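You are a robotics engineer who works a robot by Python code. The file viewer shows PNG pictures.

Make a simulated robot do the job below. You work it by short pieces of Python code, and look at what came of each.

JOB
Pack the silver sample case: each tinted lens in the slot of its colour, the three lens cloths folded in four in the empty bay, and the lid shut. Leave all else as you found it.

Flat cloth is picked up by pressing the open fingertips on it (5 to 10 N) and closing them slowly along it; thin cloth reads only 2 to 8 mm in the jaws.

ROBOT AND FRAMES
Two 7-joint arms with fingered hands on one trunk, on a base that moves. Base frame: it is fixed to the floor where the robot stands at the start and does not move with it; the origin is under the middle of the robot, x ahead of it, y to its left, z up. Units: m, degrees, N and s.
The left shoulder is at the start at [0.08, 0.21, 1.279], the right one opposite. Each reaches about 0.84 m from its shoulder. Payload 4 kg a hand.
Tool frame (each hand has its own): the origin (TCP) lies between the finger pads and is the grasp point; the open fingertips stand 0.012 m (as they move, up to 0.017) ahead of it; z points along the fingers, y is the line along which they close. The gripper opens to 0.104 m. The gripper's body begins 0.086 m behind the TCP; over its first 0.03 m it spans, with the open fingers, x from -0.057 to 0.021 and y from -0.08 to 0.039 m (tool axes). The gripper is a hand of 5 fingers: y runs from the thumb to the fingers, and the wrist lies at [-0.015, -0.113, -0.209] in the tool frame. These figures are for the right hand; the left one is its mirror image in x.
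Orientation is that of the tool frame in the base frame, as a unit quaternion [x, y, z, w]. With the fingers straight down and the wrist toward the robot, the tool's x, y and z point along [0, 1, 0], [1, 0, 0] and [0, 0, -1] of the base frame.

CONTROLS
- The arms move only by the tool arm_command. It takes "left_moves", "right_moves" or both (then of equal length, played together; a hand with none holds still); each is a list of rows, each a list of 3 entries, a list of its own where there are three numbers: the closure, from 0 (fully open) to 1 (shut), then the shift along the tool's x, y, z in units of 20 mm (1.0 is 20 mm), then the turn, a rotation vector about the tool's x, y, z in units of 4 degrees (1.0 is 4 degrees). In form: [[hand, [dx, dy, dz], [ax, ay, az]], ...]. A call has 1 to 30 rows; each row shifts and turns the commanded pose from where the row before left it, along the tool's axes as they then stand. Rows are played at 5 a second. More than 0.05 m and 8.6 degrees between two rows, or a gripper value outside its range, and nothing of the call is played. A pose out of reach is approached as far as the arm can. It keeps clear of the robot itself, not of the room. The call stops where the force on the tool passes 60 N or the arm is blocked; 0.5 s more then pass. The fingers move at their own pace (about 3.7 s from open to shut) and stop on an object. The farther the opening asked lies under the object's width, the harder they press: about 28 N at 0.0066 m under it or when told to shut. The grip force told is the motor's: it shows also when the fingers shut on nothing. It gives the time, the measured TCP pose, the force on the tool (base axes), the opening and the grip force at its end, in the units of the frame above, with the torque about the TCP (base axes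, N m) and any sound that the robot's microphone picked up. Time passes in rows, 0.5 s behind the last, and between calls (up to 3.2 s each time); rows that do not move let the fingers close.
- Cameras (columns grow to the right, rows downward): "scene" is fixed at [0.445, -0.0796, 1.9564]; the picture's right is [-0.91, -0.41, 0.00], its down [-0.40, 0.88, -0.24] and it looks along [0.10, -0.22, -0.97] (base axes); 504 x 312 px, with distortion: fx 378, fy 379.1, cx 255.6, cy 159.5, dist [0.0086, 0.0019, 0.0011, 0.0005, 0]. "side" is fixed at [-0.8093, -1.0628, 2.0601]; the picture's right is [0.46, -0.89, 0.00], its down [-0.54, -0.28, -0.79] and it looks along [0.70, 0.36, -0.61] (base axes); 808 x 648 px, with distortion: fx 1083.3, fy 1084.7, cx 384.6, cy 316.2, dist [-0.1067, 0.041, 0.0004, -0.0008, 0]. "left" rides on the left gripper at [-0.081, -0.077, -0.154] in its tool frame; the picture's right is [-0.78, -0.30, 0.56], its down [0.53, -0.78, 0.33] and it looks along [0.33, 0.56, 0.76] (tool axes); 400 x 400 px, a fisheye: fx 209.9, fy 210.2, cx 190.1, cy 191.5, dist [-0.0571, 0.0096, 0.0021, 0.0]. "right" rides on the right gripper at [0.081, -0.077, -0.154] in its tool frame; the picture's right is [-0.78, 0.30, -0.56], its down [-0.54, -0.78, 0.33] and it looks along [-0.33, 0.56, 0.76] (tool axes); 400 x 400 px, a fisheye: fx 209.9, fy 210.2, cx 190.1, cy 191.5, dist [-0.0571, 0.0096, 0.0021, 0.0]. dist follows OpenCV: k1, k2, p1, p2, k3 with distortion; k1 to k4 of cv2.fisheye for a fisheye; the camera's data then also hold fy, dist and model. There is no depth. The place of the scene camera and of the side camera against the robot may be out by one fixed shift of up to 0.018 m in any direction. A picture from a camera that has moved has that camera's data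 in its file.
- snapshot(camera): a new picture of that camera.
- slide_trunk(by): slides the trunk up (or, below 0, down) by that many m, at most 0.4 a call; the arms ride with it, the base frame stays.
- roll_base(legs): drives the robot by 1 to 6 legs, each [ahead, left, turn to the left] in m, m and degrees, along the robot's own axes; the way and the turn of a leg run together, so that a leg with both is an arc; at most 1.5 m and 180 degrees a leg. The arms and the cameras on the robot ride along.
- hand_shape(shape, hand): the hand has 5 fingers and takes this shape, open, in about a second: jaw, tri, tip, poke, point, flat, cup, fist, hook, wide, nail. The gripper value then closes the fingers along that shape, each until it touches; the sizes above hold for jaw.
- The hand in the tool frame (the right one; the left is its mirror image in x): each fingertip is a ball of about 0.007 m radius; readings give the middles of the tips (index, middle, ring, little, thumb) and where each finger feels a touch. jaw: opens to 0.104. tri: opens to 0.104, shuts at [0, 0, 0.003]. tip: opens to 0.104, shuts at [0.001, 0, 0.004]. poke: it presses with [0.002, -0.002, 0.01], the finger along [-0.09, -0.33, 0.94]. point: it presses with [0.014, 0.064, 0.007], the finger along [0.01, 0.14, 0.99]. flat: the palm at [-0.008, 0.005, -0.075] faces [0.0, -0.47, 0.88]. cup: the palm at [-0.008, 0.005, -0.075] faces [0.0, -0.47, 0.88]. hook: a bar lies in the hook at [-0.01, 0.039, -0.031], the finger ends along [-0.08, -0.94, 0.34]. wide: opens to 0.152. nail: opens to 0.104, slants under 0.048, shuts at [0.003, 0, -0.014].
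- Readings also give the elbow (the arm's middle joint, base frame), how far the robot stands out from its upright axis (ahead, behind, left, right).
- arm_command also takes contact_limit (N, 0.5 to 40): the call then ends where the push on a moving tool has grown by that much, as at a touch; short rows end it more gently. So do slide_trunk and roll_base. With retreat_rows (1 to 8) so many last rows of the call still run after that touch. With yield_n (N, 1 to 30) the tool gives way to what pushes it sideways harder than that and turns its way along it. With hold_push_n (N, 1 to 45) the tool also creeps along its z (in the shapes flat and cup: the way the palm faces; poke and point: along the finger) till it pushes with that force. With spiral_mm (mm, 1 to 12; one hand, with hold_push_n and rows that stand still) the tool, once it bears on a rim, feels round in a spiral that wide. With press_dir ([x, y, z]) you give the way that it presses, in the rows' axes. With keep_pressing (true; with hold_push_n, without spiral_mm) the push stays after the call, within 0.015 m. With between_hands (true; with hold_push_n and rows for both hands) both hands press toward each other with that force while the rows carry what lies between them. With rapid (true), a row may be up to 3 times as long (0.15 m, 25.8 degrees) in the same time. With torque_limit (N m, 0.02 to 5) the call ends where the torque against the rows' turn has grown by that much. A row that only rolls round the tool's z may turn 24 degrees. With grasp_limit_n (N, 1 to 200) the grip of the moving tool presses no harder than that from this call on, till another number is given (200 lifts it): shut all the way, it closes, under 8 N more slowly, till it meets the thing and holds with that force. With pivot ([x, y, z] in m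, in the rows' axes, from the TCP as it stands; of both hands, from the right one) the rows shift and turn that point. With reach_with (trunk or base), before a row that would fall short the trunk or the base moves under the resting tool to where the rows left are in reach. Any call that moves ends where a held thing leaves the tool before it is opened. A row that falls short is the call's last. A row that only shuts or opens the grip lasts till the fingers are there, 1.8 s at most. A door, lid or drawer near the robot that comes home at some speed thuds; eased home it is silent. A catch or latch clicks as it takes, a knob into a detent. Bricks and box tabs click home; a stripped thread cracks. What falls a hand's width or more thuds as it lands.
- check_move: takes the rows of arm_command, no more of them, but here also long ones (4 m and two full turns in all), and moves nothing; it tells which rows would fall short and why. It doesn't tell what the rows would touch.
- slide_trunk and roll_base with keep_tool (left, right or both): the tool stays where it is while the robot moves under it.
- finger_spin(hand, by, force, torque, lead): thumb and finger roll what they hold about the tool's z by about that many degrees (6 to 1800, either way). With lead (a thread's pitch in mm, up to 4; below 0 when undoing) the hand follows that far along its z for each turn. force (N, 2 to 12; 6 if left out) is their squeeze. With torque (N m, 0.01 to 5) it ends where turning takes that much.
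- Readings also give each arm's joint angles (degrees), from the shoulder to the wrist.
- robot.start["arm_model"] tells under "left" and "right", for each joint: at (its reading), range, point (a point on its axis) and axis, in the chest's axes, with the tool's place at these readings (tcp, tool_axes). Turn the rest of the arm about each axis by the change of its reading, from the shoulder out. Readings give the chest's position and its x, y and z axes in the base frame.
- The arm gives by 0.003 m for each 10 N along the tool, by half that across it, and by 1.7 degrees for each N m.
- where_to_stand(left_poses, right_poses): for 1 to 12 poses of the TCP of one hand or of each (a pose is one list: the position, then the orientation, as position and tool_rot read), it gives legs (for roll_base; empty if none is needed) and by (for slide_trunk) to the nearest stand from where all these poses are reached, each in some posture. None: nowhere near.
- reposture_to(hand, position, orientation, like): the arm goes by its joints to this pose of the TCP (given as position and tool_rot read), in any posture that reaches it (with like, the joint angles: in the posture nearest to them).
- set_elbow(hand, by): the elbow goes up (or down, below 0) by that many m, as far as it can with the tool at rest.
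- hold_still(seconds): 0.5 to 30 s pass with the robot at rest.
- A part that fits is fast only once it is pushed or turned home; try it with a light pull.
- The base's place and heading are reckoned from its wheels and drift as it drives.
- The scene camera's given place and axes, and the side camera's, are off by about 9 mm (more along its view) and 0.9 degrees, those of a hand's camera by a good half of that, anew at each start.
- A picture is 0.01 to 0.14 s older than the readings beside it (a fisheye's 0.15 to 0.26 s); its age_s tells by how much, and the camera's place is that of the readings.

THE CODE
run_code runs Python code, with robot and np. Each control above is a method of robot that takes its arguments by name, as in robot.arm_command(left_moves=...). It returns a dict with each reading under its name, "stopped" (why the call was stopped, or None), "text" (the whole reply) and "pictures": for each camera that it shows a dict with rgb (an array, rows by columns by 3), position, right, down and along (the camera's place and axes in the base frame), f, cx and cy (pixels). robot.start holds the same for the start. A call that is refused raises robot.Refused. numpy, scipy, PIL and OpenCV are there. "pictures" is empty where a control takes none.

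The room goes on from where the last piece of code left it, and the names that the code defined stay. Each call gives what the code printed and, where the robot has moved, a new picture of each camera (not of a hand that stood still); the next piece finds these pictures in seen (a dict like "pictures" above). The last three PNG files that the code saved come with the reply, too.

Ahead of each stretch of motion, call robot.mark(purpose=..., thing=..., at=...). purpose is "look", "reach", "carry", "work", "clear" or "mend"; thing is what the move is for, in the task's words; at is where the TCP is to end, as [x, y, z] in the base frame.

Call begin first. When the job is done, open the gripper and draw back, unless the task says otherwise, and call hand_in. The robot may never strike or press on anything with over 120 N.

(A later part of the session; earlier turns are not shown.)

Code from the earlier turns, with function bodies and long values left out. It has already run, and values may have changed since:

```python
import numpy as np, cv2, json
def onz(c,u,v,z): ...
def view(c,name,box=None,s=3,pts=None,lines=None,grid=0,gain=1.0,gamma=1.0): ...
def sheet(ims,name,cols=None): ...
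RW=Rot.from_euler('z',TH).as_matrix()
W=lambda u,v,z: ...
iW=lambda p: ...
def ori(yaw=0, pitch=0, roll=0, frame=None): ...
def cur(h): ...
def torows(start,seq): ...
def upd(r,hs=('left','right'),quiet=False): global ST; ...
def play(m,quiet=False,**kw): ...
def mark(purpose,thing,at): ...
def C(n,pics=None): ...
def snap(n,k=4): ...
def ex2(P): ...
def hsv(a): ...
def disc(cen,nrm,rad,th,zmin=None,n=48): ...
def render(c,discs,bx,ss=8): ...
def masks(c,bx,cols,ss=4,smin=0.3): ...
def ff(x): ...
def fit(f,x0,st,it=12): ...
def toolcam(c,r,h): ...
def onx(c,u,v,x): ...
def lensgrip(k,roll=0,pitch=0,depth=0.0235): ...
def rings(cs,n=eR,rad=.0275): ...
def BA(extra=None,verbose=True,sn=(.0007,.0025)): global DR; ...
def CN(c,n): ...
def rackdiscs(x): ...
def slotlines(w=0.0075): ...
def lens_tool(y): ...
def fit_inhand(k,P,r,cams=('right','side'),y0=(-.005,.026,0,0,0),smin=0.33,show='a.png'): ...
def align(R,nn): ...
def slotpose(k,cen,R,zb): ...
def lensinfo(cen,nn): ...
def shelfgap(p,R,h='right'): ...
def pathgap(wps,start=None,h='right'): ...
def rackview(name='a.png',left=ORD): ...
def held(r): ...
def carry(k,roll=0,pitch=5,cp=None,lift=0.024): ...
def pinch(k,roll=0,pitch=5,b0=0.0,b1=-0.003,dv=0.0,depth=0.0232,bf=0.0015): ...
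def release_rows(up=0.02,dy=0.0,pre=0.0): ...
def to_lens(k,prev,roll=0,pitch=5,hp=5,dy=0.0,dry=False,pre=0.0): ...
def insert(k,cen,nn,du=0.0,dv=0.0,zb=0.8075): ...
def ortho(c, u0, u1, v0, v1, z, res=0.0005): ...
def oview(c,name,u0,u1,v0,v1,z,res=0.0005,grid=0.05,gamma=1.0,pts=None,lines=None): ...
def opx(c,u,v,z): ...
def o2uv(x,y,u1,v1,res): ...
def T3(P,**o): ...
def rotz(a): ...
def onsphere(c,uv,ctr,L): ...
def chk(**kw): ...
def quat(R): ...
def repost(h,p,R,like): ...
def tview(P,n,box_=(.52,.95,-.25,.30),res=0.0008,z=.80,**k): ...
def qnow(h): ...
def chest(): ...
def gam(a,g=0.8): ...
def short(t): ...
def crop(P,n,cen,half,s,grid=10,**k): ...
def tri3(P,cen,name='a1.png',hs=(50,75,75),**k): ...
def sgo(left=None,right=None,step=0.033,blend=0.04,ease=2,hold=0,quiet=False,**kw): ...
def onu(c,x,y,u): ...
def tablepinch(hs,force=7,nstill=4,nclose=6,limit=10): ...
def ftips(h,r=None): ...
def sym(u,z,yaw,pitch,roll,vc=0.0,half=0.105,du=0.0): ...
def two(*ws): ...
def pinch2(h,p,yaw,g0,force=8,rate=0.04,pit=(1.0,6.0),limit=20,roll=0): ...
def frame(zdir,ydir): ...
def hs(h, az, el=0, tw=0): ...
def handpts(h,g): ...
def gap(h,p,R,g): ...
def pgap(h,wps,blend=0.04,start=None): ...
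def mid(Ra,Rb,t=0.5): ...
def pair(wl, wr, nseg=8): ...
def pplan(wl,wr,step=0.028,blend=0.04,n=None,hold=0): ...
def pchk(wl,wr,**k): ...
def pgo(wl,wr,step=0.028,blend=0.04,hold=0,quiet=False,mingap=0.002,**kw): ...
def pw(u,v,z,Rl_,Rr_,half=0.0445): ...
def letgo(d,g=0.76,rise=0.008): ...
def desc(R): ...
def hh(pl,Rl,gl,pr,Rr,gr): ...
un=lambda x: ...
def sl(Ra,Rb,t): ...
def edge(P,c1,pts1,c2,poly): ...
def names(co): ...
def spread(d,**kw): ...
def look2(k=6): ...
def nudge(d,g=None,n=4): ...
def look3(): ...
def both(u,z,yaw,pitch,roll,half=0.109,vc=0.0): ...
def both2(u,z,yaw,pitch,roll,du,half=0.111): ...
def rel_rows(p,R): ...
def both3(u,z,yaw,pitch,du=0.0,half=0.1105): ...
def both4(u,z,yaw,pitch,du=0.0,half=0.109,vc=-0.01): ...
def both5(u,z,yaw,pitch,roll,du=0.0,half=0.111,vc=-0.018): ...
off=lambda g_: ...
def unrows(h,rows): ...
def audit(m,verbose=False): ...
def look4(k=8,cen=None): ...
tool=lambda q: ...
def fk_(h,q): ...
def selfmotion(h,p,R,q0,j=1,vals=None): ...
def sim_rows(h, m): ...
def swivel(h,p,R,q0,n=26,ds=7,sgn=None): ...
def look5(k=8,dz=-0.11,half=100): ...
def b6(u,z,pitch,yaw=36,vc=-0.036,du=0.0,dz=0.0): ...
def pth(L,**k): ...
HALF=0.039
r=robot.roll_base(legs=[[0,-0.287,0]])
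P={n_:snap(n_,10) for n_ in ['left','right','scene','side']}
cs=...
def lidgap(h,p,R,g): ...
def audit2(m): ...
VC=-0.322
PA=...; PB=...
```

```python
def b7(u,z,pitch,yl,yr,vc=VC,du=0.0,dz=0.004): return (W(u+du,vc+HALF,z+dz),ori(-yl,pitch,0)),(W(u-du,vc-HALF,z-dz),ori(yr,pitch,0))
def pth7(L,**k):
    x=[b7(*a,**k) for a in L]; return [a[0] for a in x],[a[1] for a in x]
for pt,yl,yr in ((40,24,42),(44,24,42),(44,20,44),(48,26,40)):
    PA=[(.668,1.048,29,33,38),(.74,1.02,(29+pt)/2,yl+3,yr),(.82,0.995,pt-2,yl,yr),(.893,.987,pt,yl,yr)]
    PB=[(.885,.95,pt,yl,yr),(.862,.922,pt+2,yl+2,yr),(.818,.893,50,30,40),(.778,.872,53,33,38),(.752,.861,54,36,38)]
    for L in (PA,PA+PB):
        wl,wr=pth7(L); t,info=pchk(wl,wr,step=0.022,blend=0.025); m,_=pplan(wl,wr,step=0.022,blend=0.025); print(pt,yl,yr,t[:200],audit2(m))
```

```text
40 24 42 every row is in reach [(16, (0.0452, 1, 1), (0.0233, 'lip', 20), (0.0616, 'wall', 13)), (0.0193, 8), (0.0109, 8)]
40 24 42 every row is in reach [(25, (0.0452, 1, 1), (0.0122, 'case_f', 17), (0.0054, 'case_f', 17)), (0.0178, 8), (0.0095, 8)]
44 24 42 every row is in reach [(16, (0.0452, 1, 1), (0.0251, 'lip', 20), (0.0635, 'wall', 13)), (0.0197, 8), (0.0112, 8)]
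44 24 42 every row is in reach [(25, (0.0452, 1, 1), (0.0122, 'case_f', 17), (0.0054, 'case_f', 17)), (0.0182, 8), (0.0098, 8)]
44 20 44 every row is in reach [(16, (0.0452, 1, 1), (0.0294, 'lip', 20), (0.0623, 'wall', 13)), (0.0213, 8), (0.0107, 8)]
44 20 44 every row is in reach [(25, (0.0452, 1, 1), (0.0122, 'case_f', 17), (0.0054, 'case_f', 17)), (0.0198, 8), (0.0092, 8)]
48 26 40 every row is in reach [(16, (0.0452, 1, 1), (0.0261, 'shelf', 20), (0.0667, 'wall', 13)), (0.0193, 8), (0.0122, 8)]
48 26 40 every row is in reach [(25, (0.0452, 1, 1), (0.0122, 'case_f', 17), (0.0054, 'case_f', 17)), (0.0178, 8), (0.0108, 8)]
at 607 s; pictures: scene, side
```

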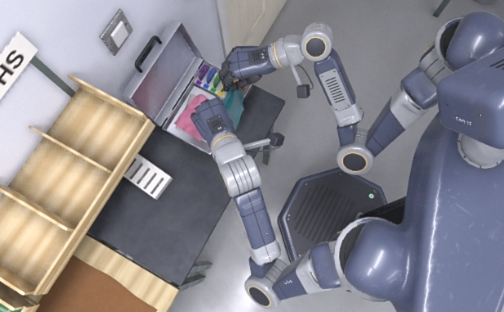

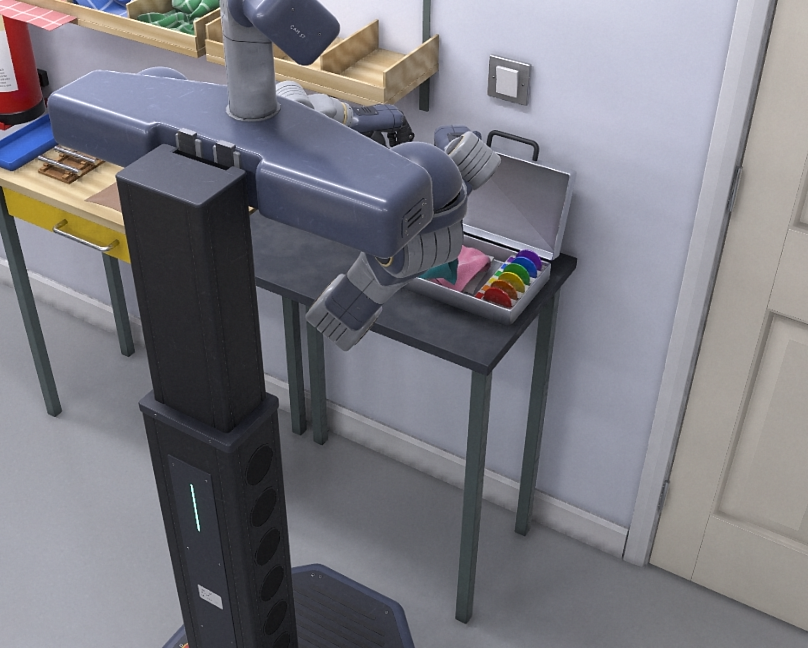

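```python
PA=[(.668,1.048,29,33,38),(.74,1.02,35,27,40),(.82,0.996,40,24,40),(.878,.987,42,24,40)]
wl,wr=pth7(PA)
mark('carry','teal lens cloth, into the bay',wr[-1][0])
r=pgo(wl,wr,step=0.02,blend=0.025)
def look6(k=10):
    P={n_:snap(n_,k) for n_ in ['left','right','scene','side']}
    c_=W(.79,-.33,.86)
    sheet([crop(P,'left',c_,115,4,gamma=0.7,grid=20),crop(P,'right',c_,115,4,gamma=0.7,grid=20)],'a.png')
    sheet([tview(P,'scene',box_=(.66,.96,-.53,-.18),res=0.0004,z=.835),view(C('side',P),None,box=(375,170,545,330),s=4.7,grid=10,gamma=0.8)],'b.png')
    return P
P=look6()
```

```text
L uvz [ 0.8782 -0.2854  0.991 ] F [-1.4 -3.  -1.5] w 0.0 gf 12.3 q [ 27  35 -56  75  21 -17   8] el [ 0.41 -0.04  1.03] 
R uvz [ 0.8781 -0.3635  0.9833] F [-0.8  0.6  1.1] w 0.002 gf 13.2 q [-36  44  62  64  41 -57 -85] el [ 0.43 -0.42  1.05] 
 t 611.5 stopped: None {"left joints allow a turn about the tool's z of": [310.0, -200.0], "right joints allow a turn about the tool's z of": [100.0, -110.0]}
at 612 s; pictures: scene, right, left, side, a.png, b.png
```

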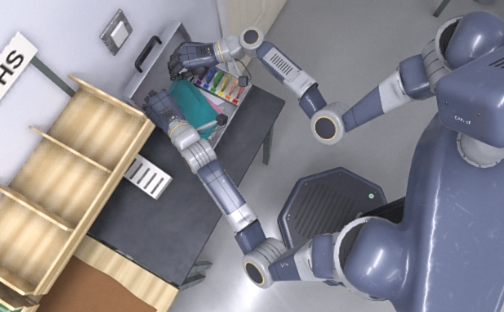

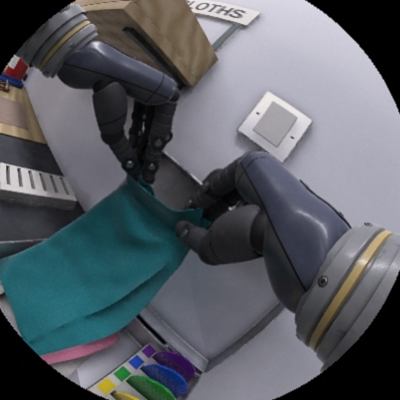

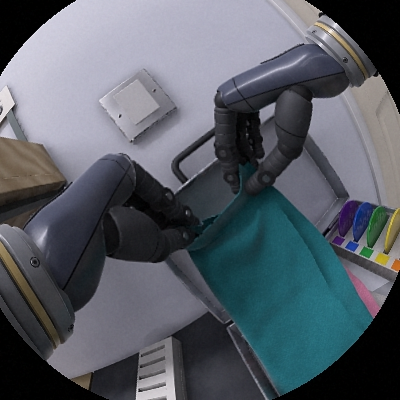

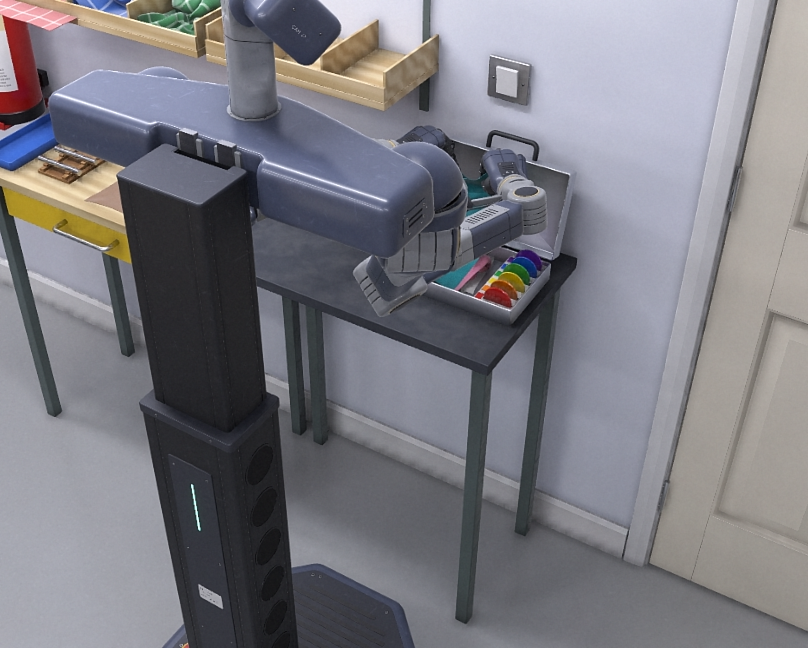

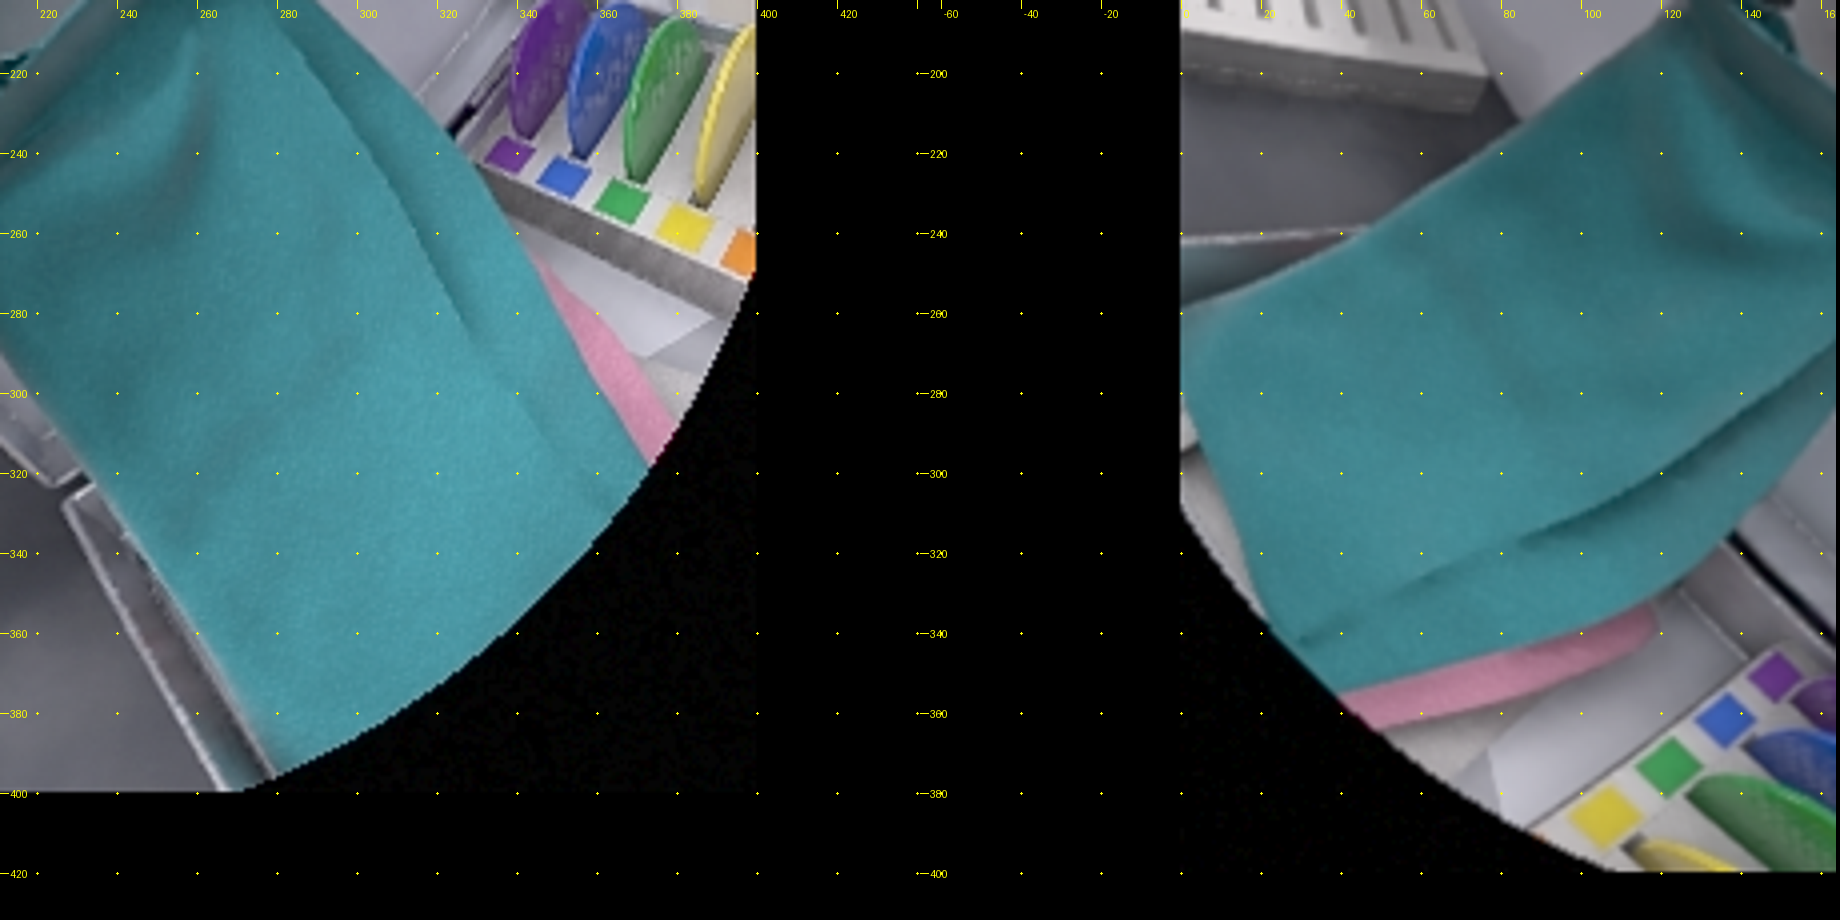

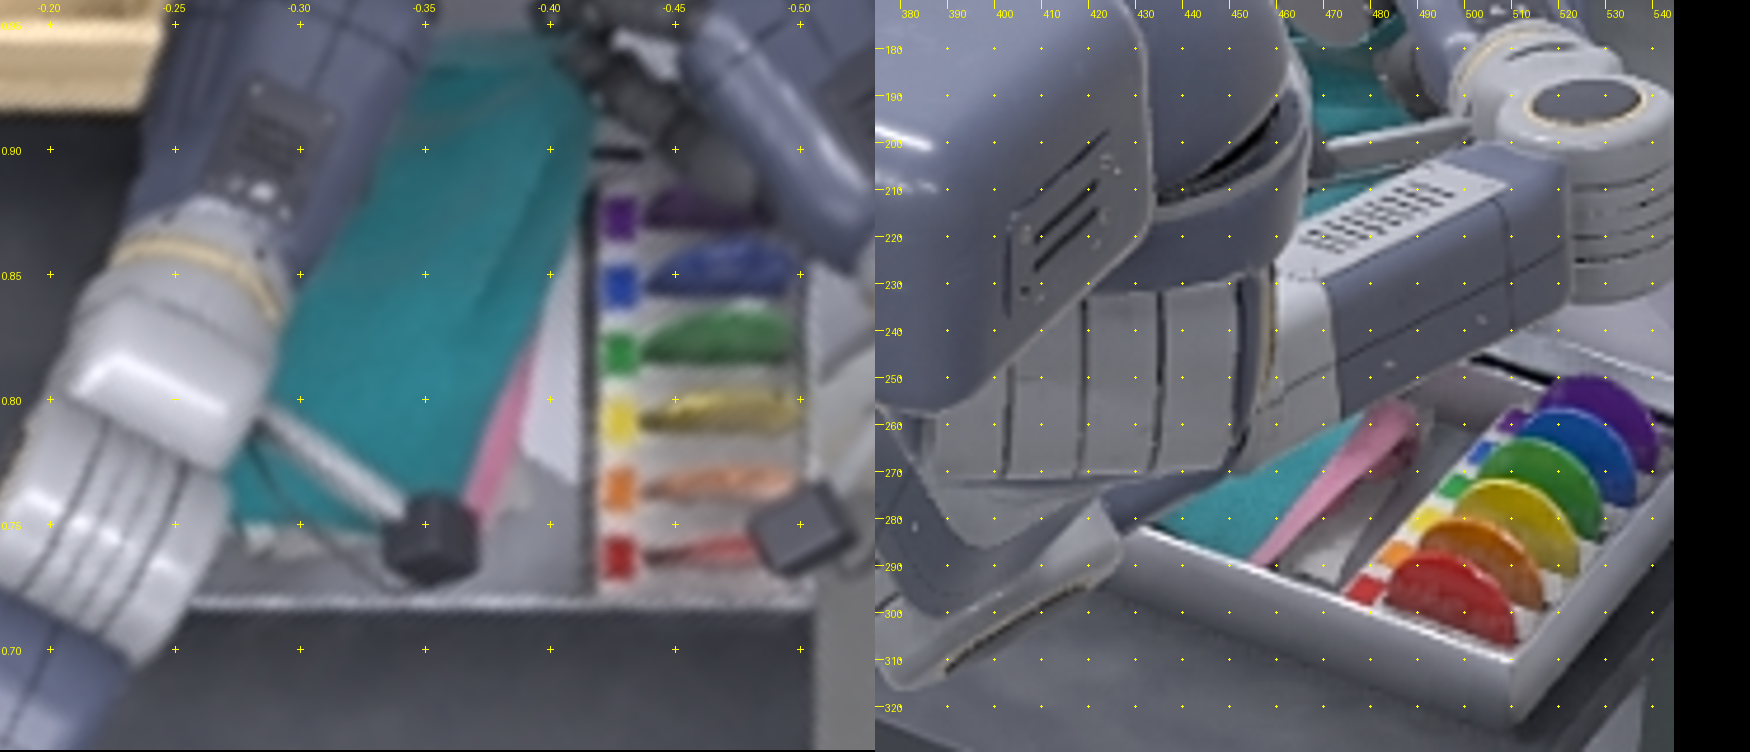

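```python
cr=C('right',P); cl=C('left',P)
for z in (.822,.83):
    print(z,'free',[np.round(iW(onz(cr,*q,z))[:2],3) for q in ((0,281),(8,298),(15,315),(21,336))])
    print(z,'TL side',[np.round(iW(onz(cr,*q,z+.005))[:2],3) for q in ((29,342),(60,327),(85,317))])
    print(z,'TR side',[np.round(iW(onz(cr,*q,z+.003))[:2],3) for q in ((39,355),(70,347),(100,339))])
    print(z,'fold',[np.round(iW(onz(cr,*q,z+.005))[:2],3) for q in ((0,258),(20,251),(45,239))],[np.round(iW(onz(cl,*q,z+.005))[:2],3) for q in ((279,395),(260,358),(245,333))])
E=edge(P,'left',[(279,395),(268,373),(255,350),(240,327),(222,302),(205,278)],'right',[(0,258),(20,251),(45,239),(62,227),(86,212),(105,200),(122,186)])
E=edge(P,'left',[(373,318),(360,295),(346,268),(330,243),(310,220),(290,201)],'right',[(39,355),(70,347),(100,339),(118,332),(137,316),(152,297),(165,280),(178,262),(190,248)])
```

```text
0.822 free [array([ 0.752, -0.282]), array([ 0.754, -0.304]), array([ 0.753, -0.324]), array([ 0.747, -0.347])]
0.822 TL side [array([ 0.751, -0.357]), array([ 0.796, -0.353]), array([ 0.835, -0.354])]
0.822 TR side [array([ 0.753, -0.372]), array([ 0.792, -0.377]), array([ 0.833, -0.385])]
0.822 fold [array([ 0.762, -0.254]), array([ 0.795, -0.247]), array([ 0.844, -0.231])] [array([ 0.765, -0.247]), array([ 0.824, -0.251]), array([ 0.873, -0.252])]
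0.83 free [array([ 0.75 , -0.286]), array([ 0.752, -0.307]), array([ 0.751, -0.327]), array([ 0.746, -0.349])]
0.83 TL side [array([ 0.749, -0.358]), array([ 0.793, -0.355]), array([ 0.83 , -0.356])]
0.83 TR side [array([ 0.751, -0.373]), array([ 0.789, -0.378]), array([ 0.828, -0.386])]
0.83 fold [array([ 0.759, -0.26 ]), array([ 0.792, -0.253]), array([ 0.839, -0.237])] [array([ 0.763, -0.249]), array([ 0.82 , -0.253]), array([ 0.867, -0.254])]
(279, 395) [  2. 257.] [ 0.769  -0.2435  0.8125] [0.0001 0.0001]
(268, 373) [ 22. 250.] [ 0.7952 -0.2514  0.8349] [0.0001 0.0001]
(255, 350) [ 43. 240.] [ 0.8188 -0.2582  0.8597] [0. 0.]
(240, 327) [ 62. 227.] [ 0.837  -0.2634  0.8876] [0.0001 0.0001]
(222, 302) [ 85. 213.] [ 0.859  -0.2661  0.9127] [0.0001 0.0001]
(205, 278) [106. 199.] [ 0.8784 -0.2684  0.9367] [0. 0.]
(373, 318) [ 42. 354.] [ 0.761  -0.3698  0.809 ] [0.0001 0.0001]
(360, 295) [ 69. 347.] [ 0.7894 -0.3774  0.828 ] [0.0002 0.0002]
(346, 268) [101. 339.] [ 0.8193 -0.3878  0.8504] [0.0001 0.0001]
(330, 243) [129. 323.] [ 0.8411 -0.3918  0.8804] [0.0001 0.0001]
(310, 220) [152. 297.] [ 0.8547 -0.3872  0.9169] [0.0001 0.0001]
(290, 201) [170. 273.] [ 0.8655 -0.3819  0.9453] [0.0001 0.0001]
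at 612 s; pictures: none, as the robot has not moved
```

```python
WP=[((.873,.955,42,24,40),dict(vc=-.322,dz=.003)),((.857,.920,44,26,40),dict(vc=-.318,dz=.002,du=-.001)),((.828,.892,49,30,39),dict(vc=-.313,dz=.001,du=-.002)),((.792,.870,53,34,38),dict(vc=-.309,dz=0,du=-.002))]
x=[b7(*a,**k) for a,k in WP]; wl=[a[0] for a in x]; wr=[a[1] for a in x]
t,info=pchk(wl,wr,step=0.016,blend=0.02); m,_=pplan(wl,wr,step=0.016,blend=0.02); print(t[:200],info[:3],audit2(m))
mark('work','teal lens cloth, second fold',wr[-1][0])
r=pgo(wl,wr,step=0.016,blend=0.02)
def look7(k=10,half=90):
    P={n_:snap(n_,k) for n_ in ['left','right','scene','side']}
    c_=W(.785,-.31,.845)
    sheet([crop(P,'left',c_,half,460/half,gamma=0.65,grid=20),crop(P,'right',c_,half,460/half,gamma=0.65,grid=20)],'a.png')
    sheet([tview(P,'scene',box_=(.66,.96,-.53,-.18),res=0.0004,z=.84),view(C('side',P),None,box=(375,170,545,330),s=4.7,grid=10,gamma=0.8)],'b.png')
    return P
P=look7(half=110)
```

```text
every row is in reach (12, np.float64(0.0781), np.float64(0.0784)) [(12, (0.0456, 0, 0), (0.0197, 'case_l', 17), (0.0121, 'lens', 19)), (0.0307, 8), (0.0234, 8)]
L uvz [ 0.7894 -0.2706  0.8699] F [-1.1 -4.6  0.2] w 0.0 gf 11.3 q [ 52  32 -96  62  22  28  13] el [0.36 0.01 1.03] 
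R uvz [ 0.7939 -0.3479  0.8705] F [-1.6  2.5  0.2] w 0.002 gf 13.0 q [ -52   27   78   58   78  -55 -119] el [ 0.34 -0.43  1.01] 
 t 614.5 stopped: None {"left joints allow a turn about the tool's z of": [270.0, -40.0], "right joints allow a turn about the tool's z of": [330.0, -310.0]}
at 615 s; pictures: scene, right, left, side, a.png, b.png
```

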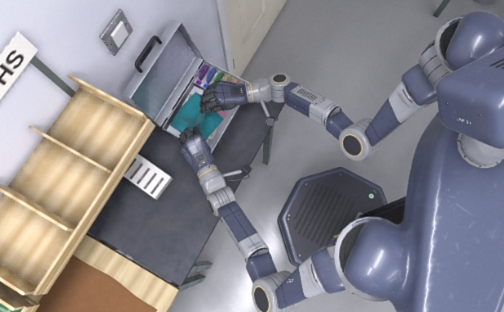

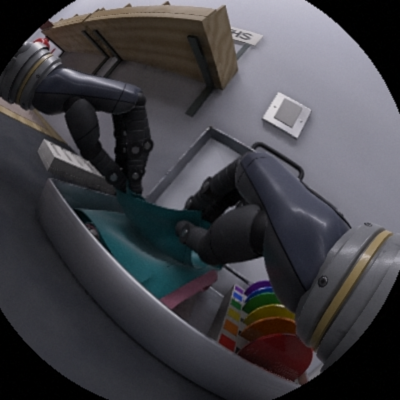

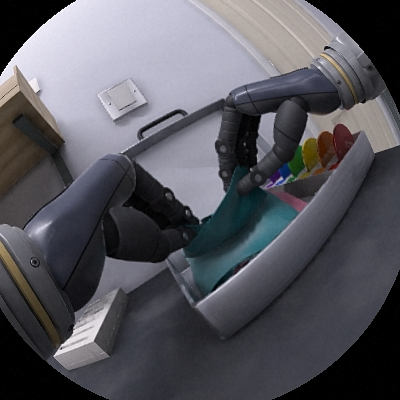

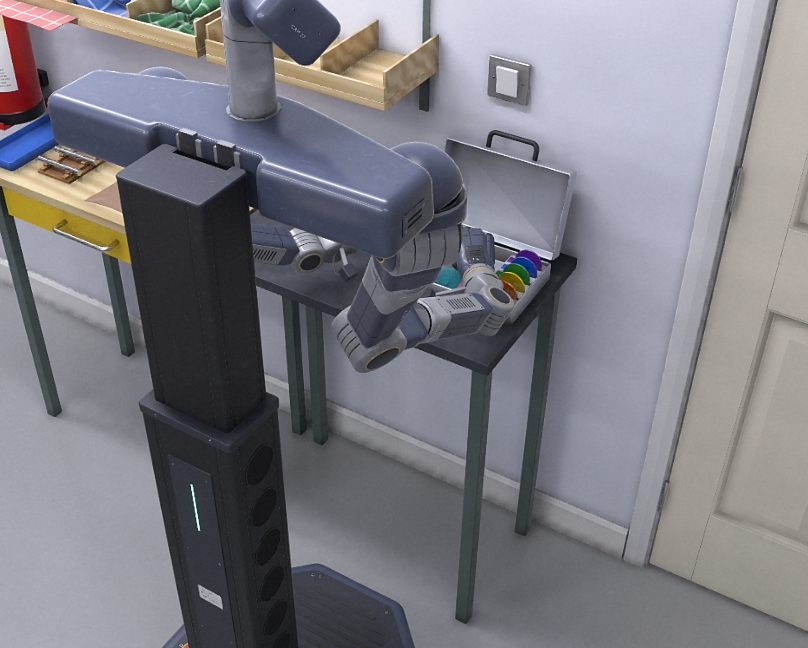

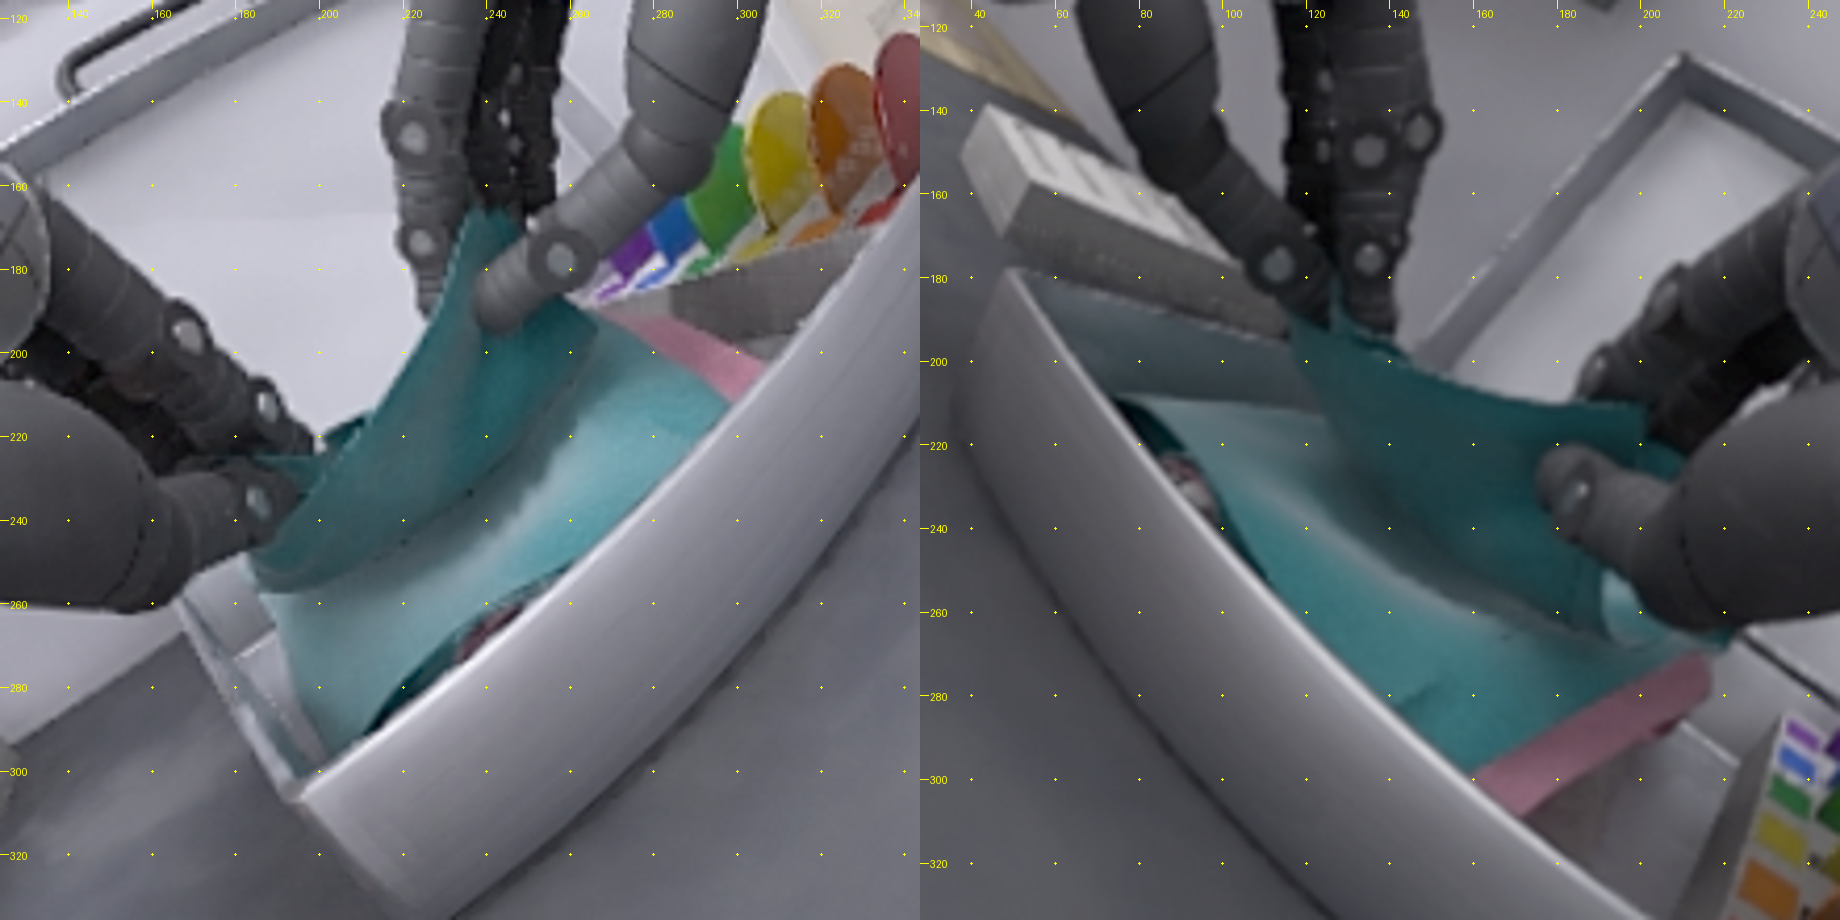

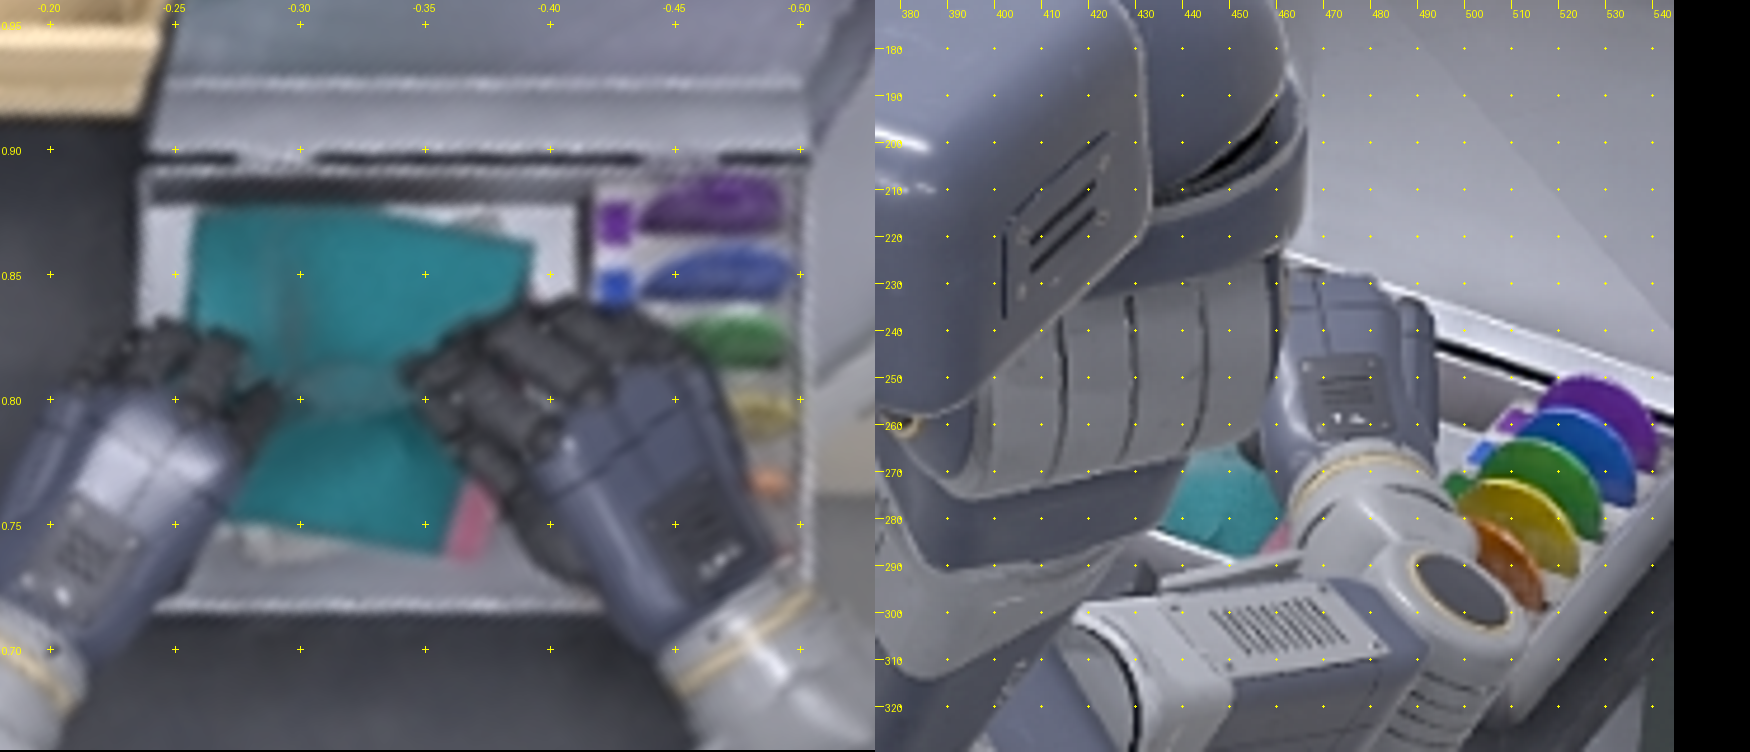

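```python
WP=[((.778,.863,52,34,38),dict(vc=-.307,dz=0,du=.001)),((.766,.858,51,34,36),dict(vc=-.305,dz=0,du=.0035))]
HALF=0.0385
x=[b7(*a,**k) for a,k in WP]; wl=[a[0] for a in x]; wr=[a[1] for a in x]
t,info=pchk(wl,wr,step=0.010,blend=0.01); m,_=pplan(wl,wr,step=0.010,blend=0.01); print(t[:200],info[:3],audit2(m))
mark('work','teal lens cloth, second fold',wr[-1][0])
r=pgo(wl,wr,step=0.010,blend=0.01)
P=look7(half=90)
```

```text
every row is in reach (6, np.float64(0.0771), np.float64(0.0773)) [(6, (0.0446, 0, 0), (0.0084, 'case_l', 17), (0.0107, 'case_f', 18)), (0.0841, 8), (0.0795, 8)]
L uvz [ 0.7703 -0.2666  0.8587] F [-0.7 -2.7  0.2] w 0.0 gf 11.8 q [  58   31 -101   65   20   26   12] el [0.34 0.01 1.02] 
R uvz [ 0.7622 -0.343   0.8572] F [-2.6  1.7  1.3] w 0.002 gf 12.9 q [ -67   23   88   63   84  -50 -120] el [ 0.3  -0.43  1.  ] 
 t 616.0 stopped: None {"left joints allow a turn about the tool's z of": [270.0, -40.0], "right joints allow a turn about the tool's z of": [320.0, -300.0]}
at 616 s; pictures: scene, right, left, side, a.png, b.png
```

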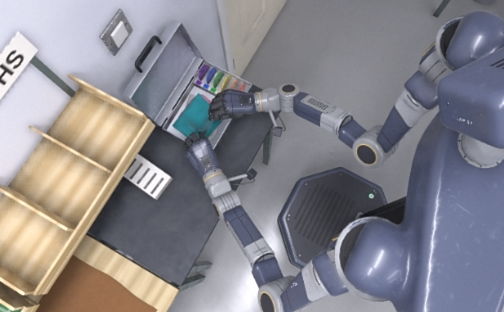

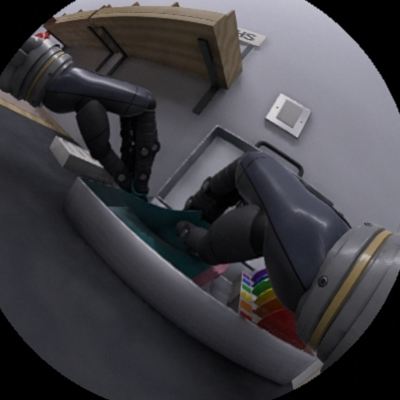

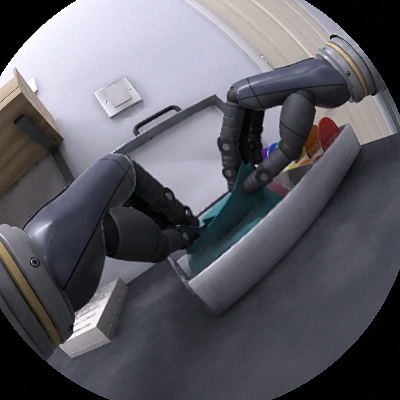

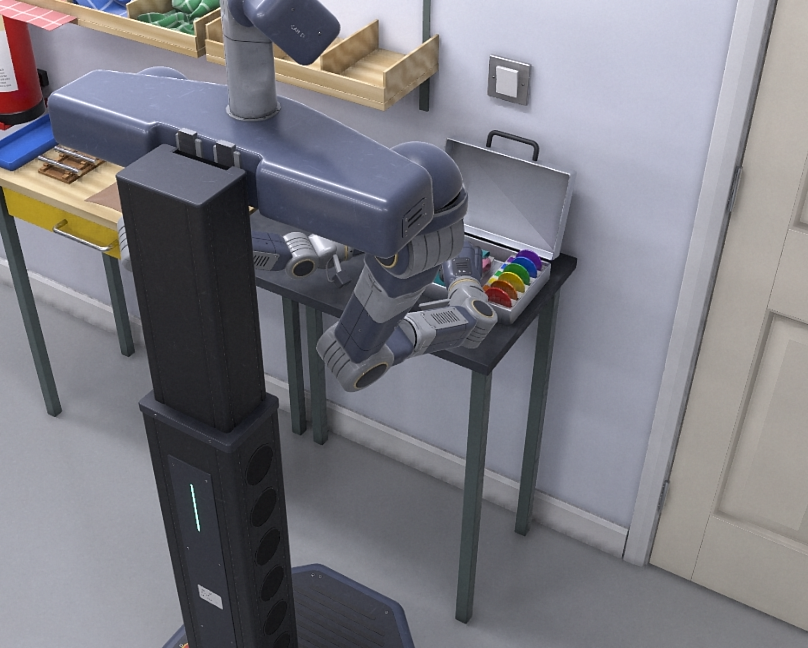

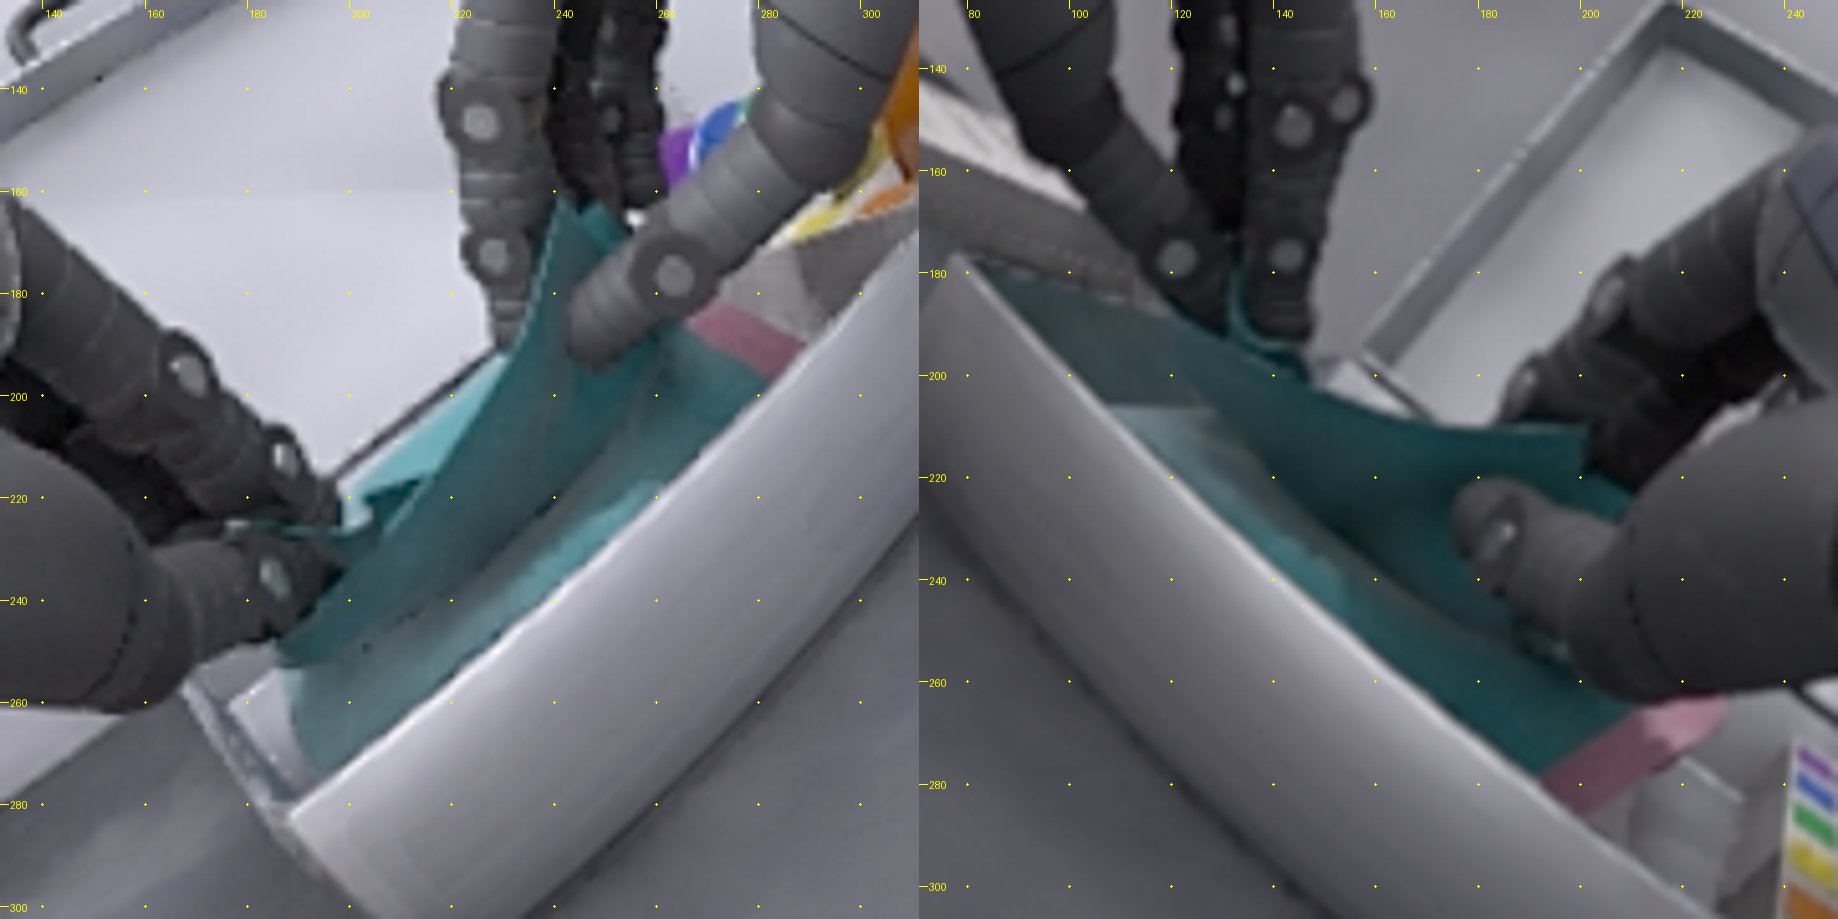

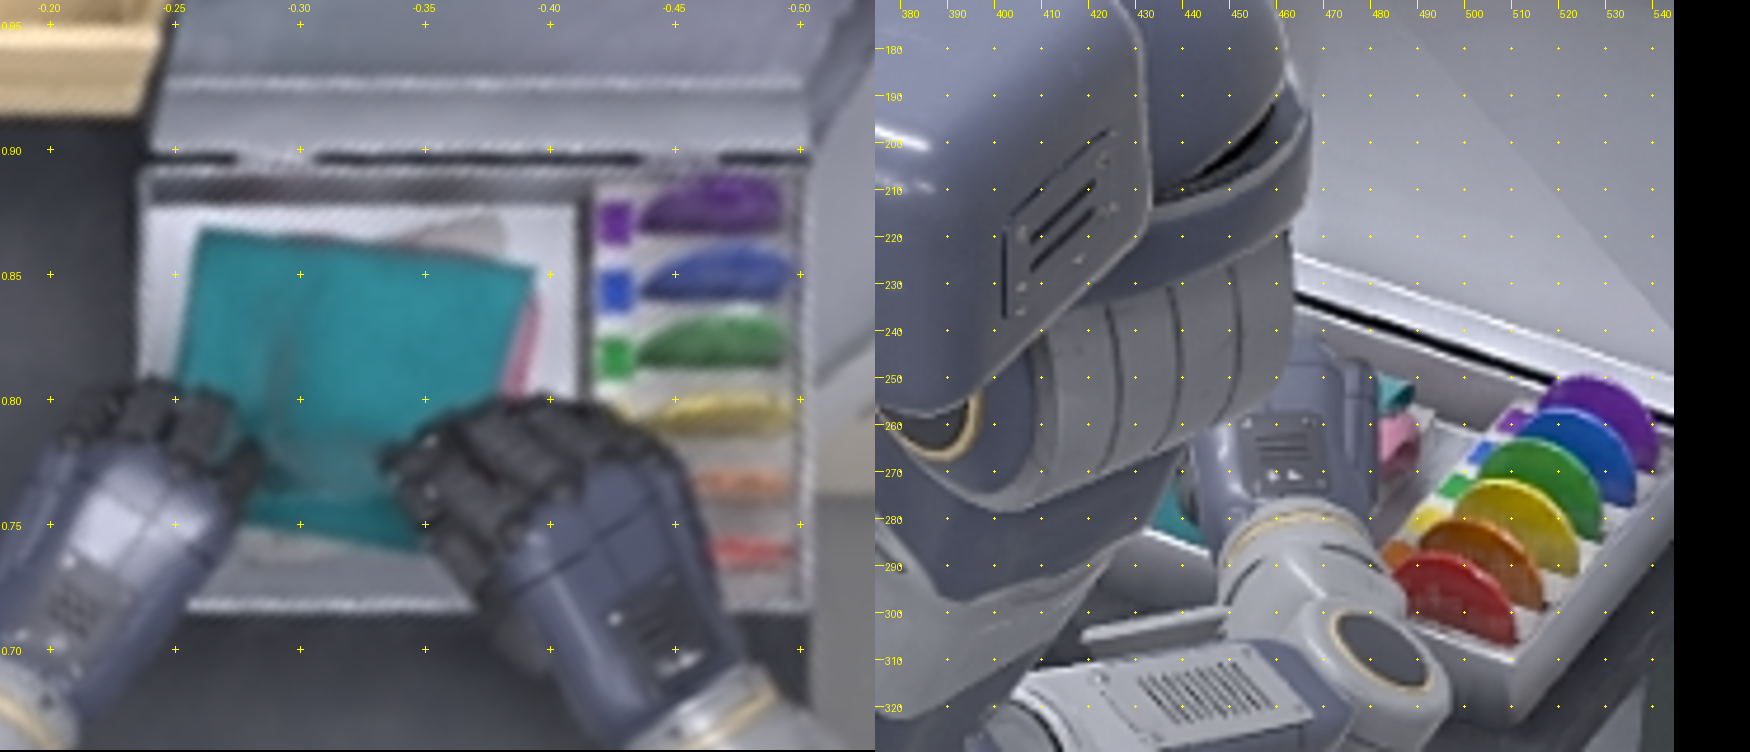

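```python
m={}
for h,sg in (('left',1),('right',-1)):
    p0,R0=cur(h); seq=rel_rows(p0,R0); p1=seq[-1][0]
    yw=np.radians(30); back=RW@np.array([-np.cos(yw),sg*np.sin(yw),0])
    for d_,z_ in ((.006,.001),(.016,.003),(.030,.009),(.046,.020),(.060,.036),(.070,.052),(.074,.060)):
        seq.append((p1+back*d_+np.array([0,0,z_]),R0,.78))
    m[h+'_moves']=torows((p0,R0),seq)
print(audit2(m),short(robot.check_move(**m)['text']))
mark('clear','teal lens cloth',seq[-1][0])
r=play(m)
P=look7(half=70)
```

```text
[(11, (0.0288, 0, 0), (0.0067, 'case_l', 17), (0.0083, 'case_f', 17)), (0.0918, 8), (0.0988, 8)] OK
L uvz [ 0.7112 -0.2333  0.927 ] F [ 0.5 -2.8 -0.9] w 0.0231 gf 0.1 q [  85   38 -120   90   20   17   13] el [0.28 0.06 1.05] 
R uvz [ 0.7037 -0.3757  0.9258] F [-2.6  1.7  0.5] w 0.0214 gf 0.0 q [ -96   25  118   90   73  -56 -103] el [ 0.24 -0.41  1.01] 
 t 619.3 stopped: None {"left joints allow a turn about the tool's z of": [260.0, -20.0], "right joints allow a turn about the tool's z of": [100.0, -300.0]}
at 619 s; pictures: scene, right, left, side, a.png, b.png
```

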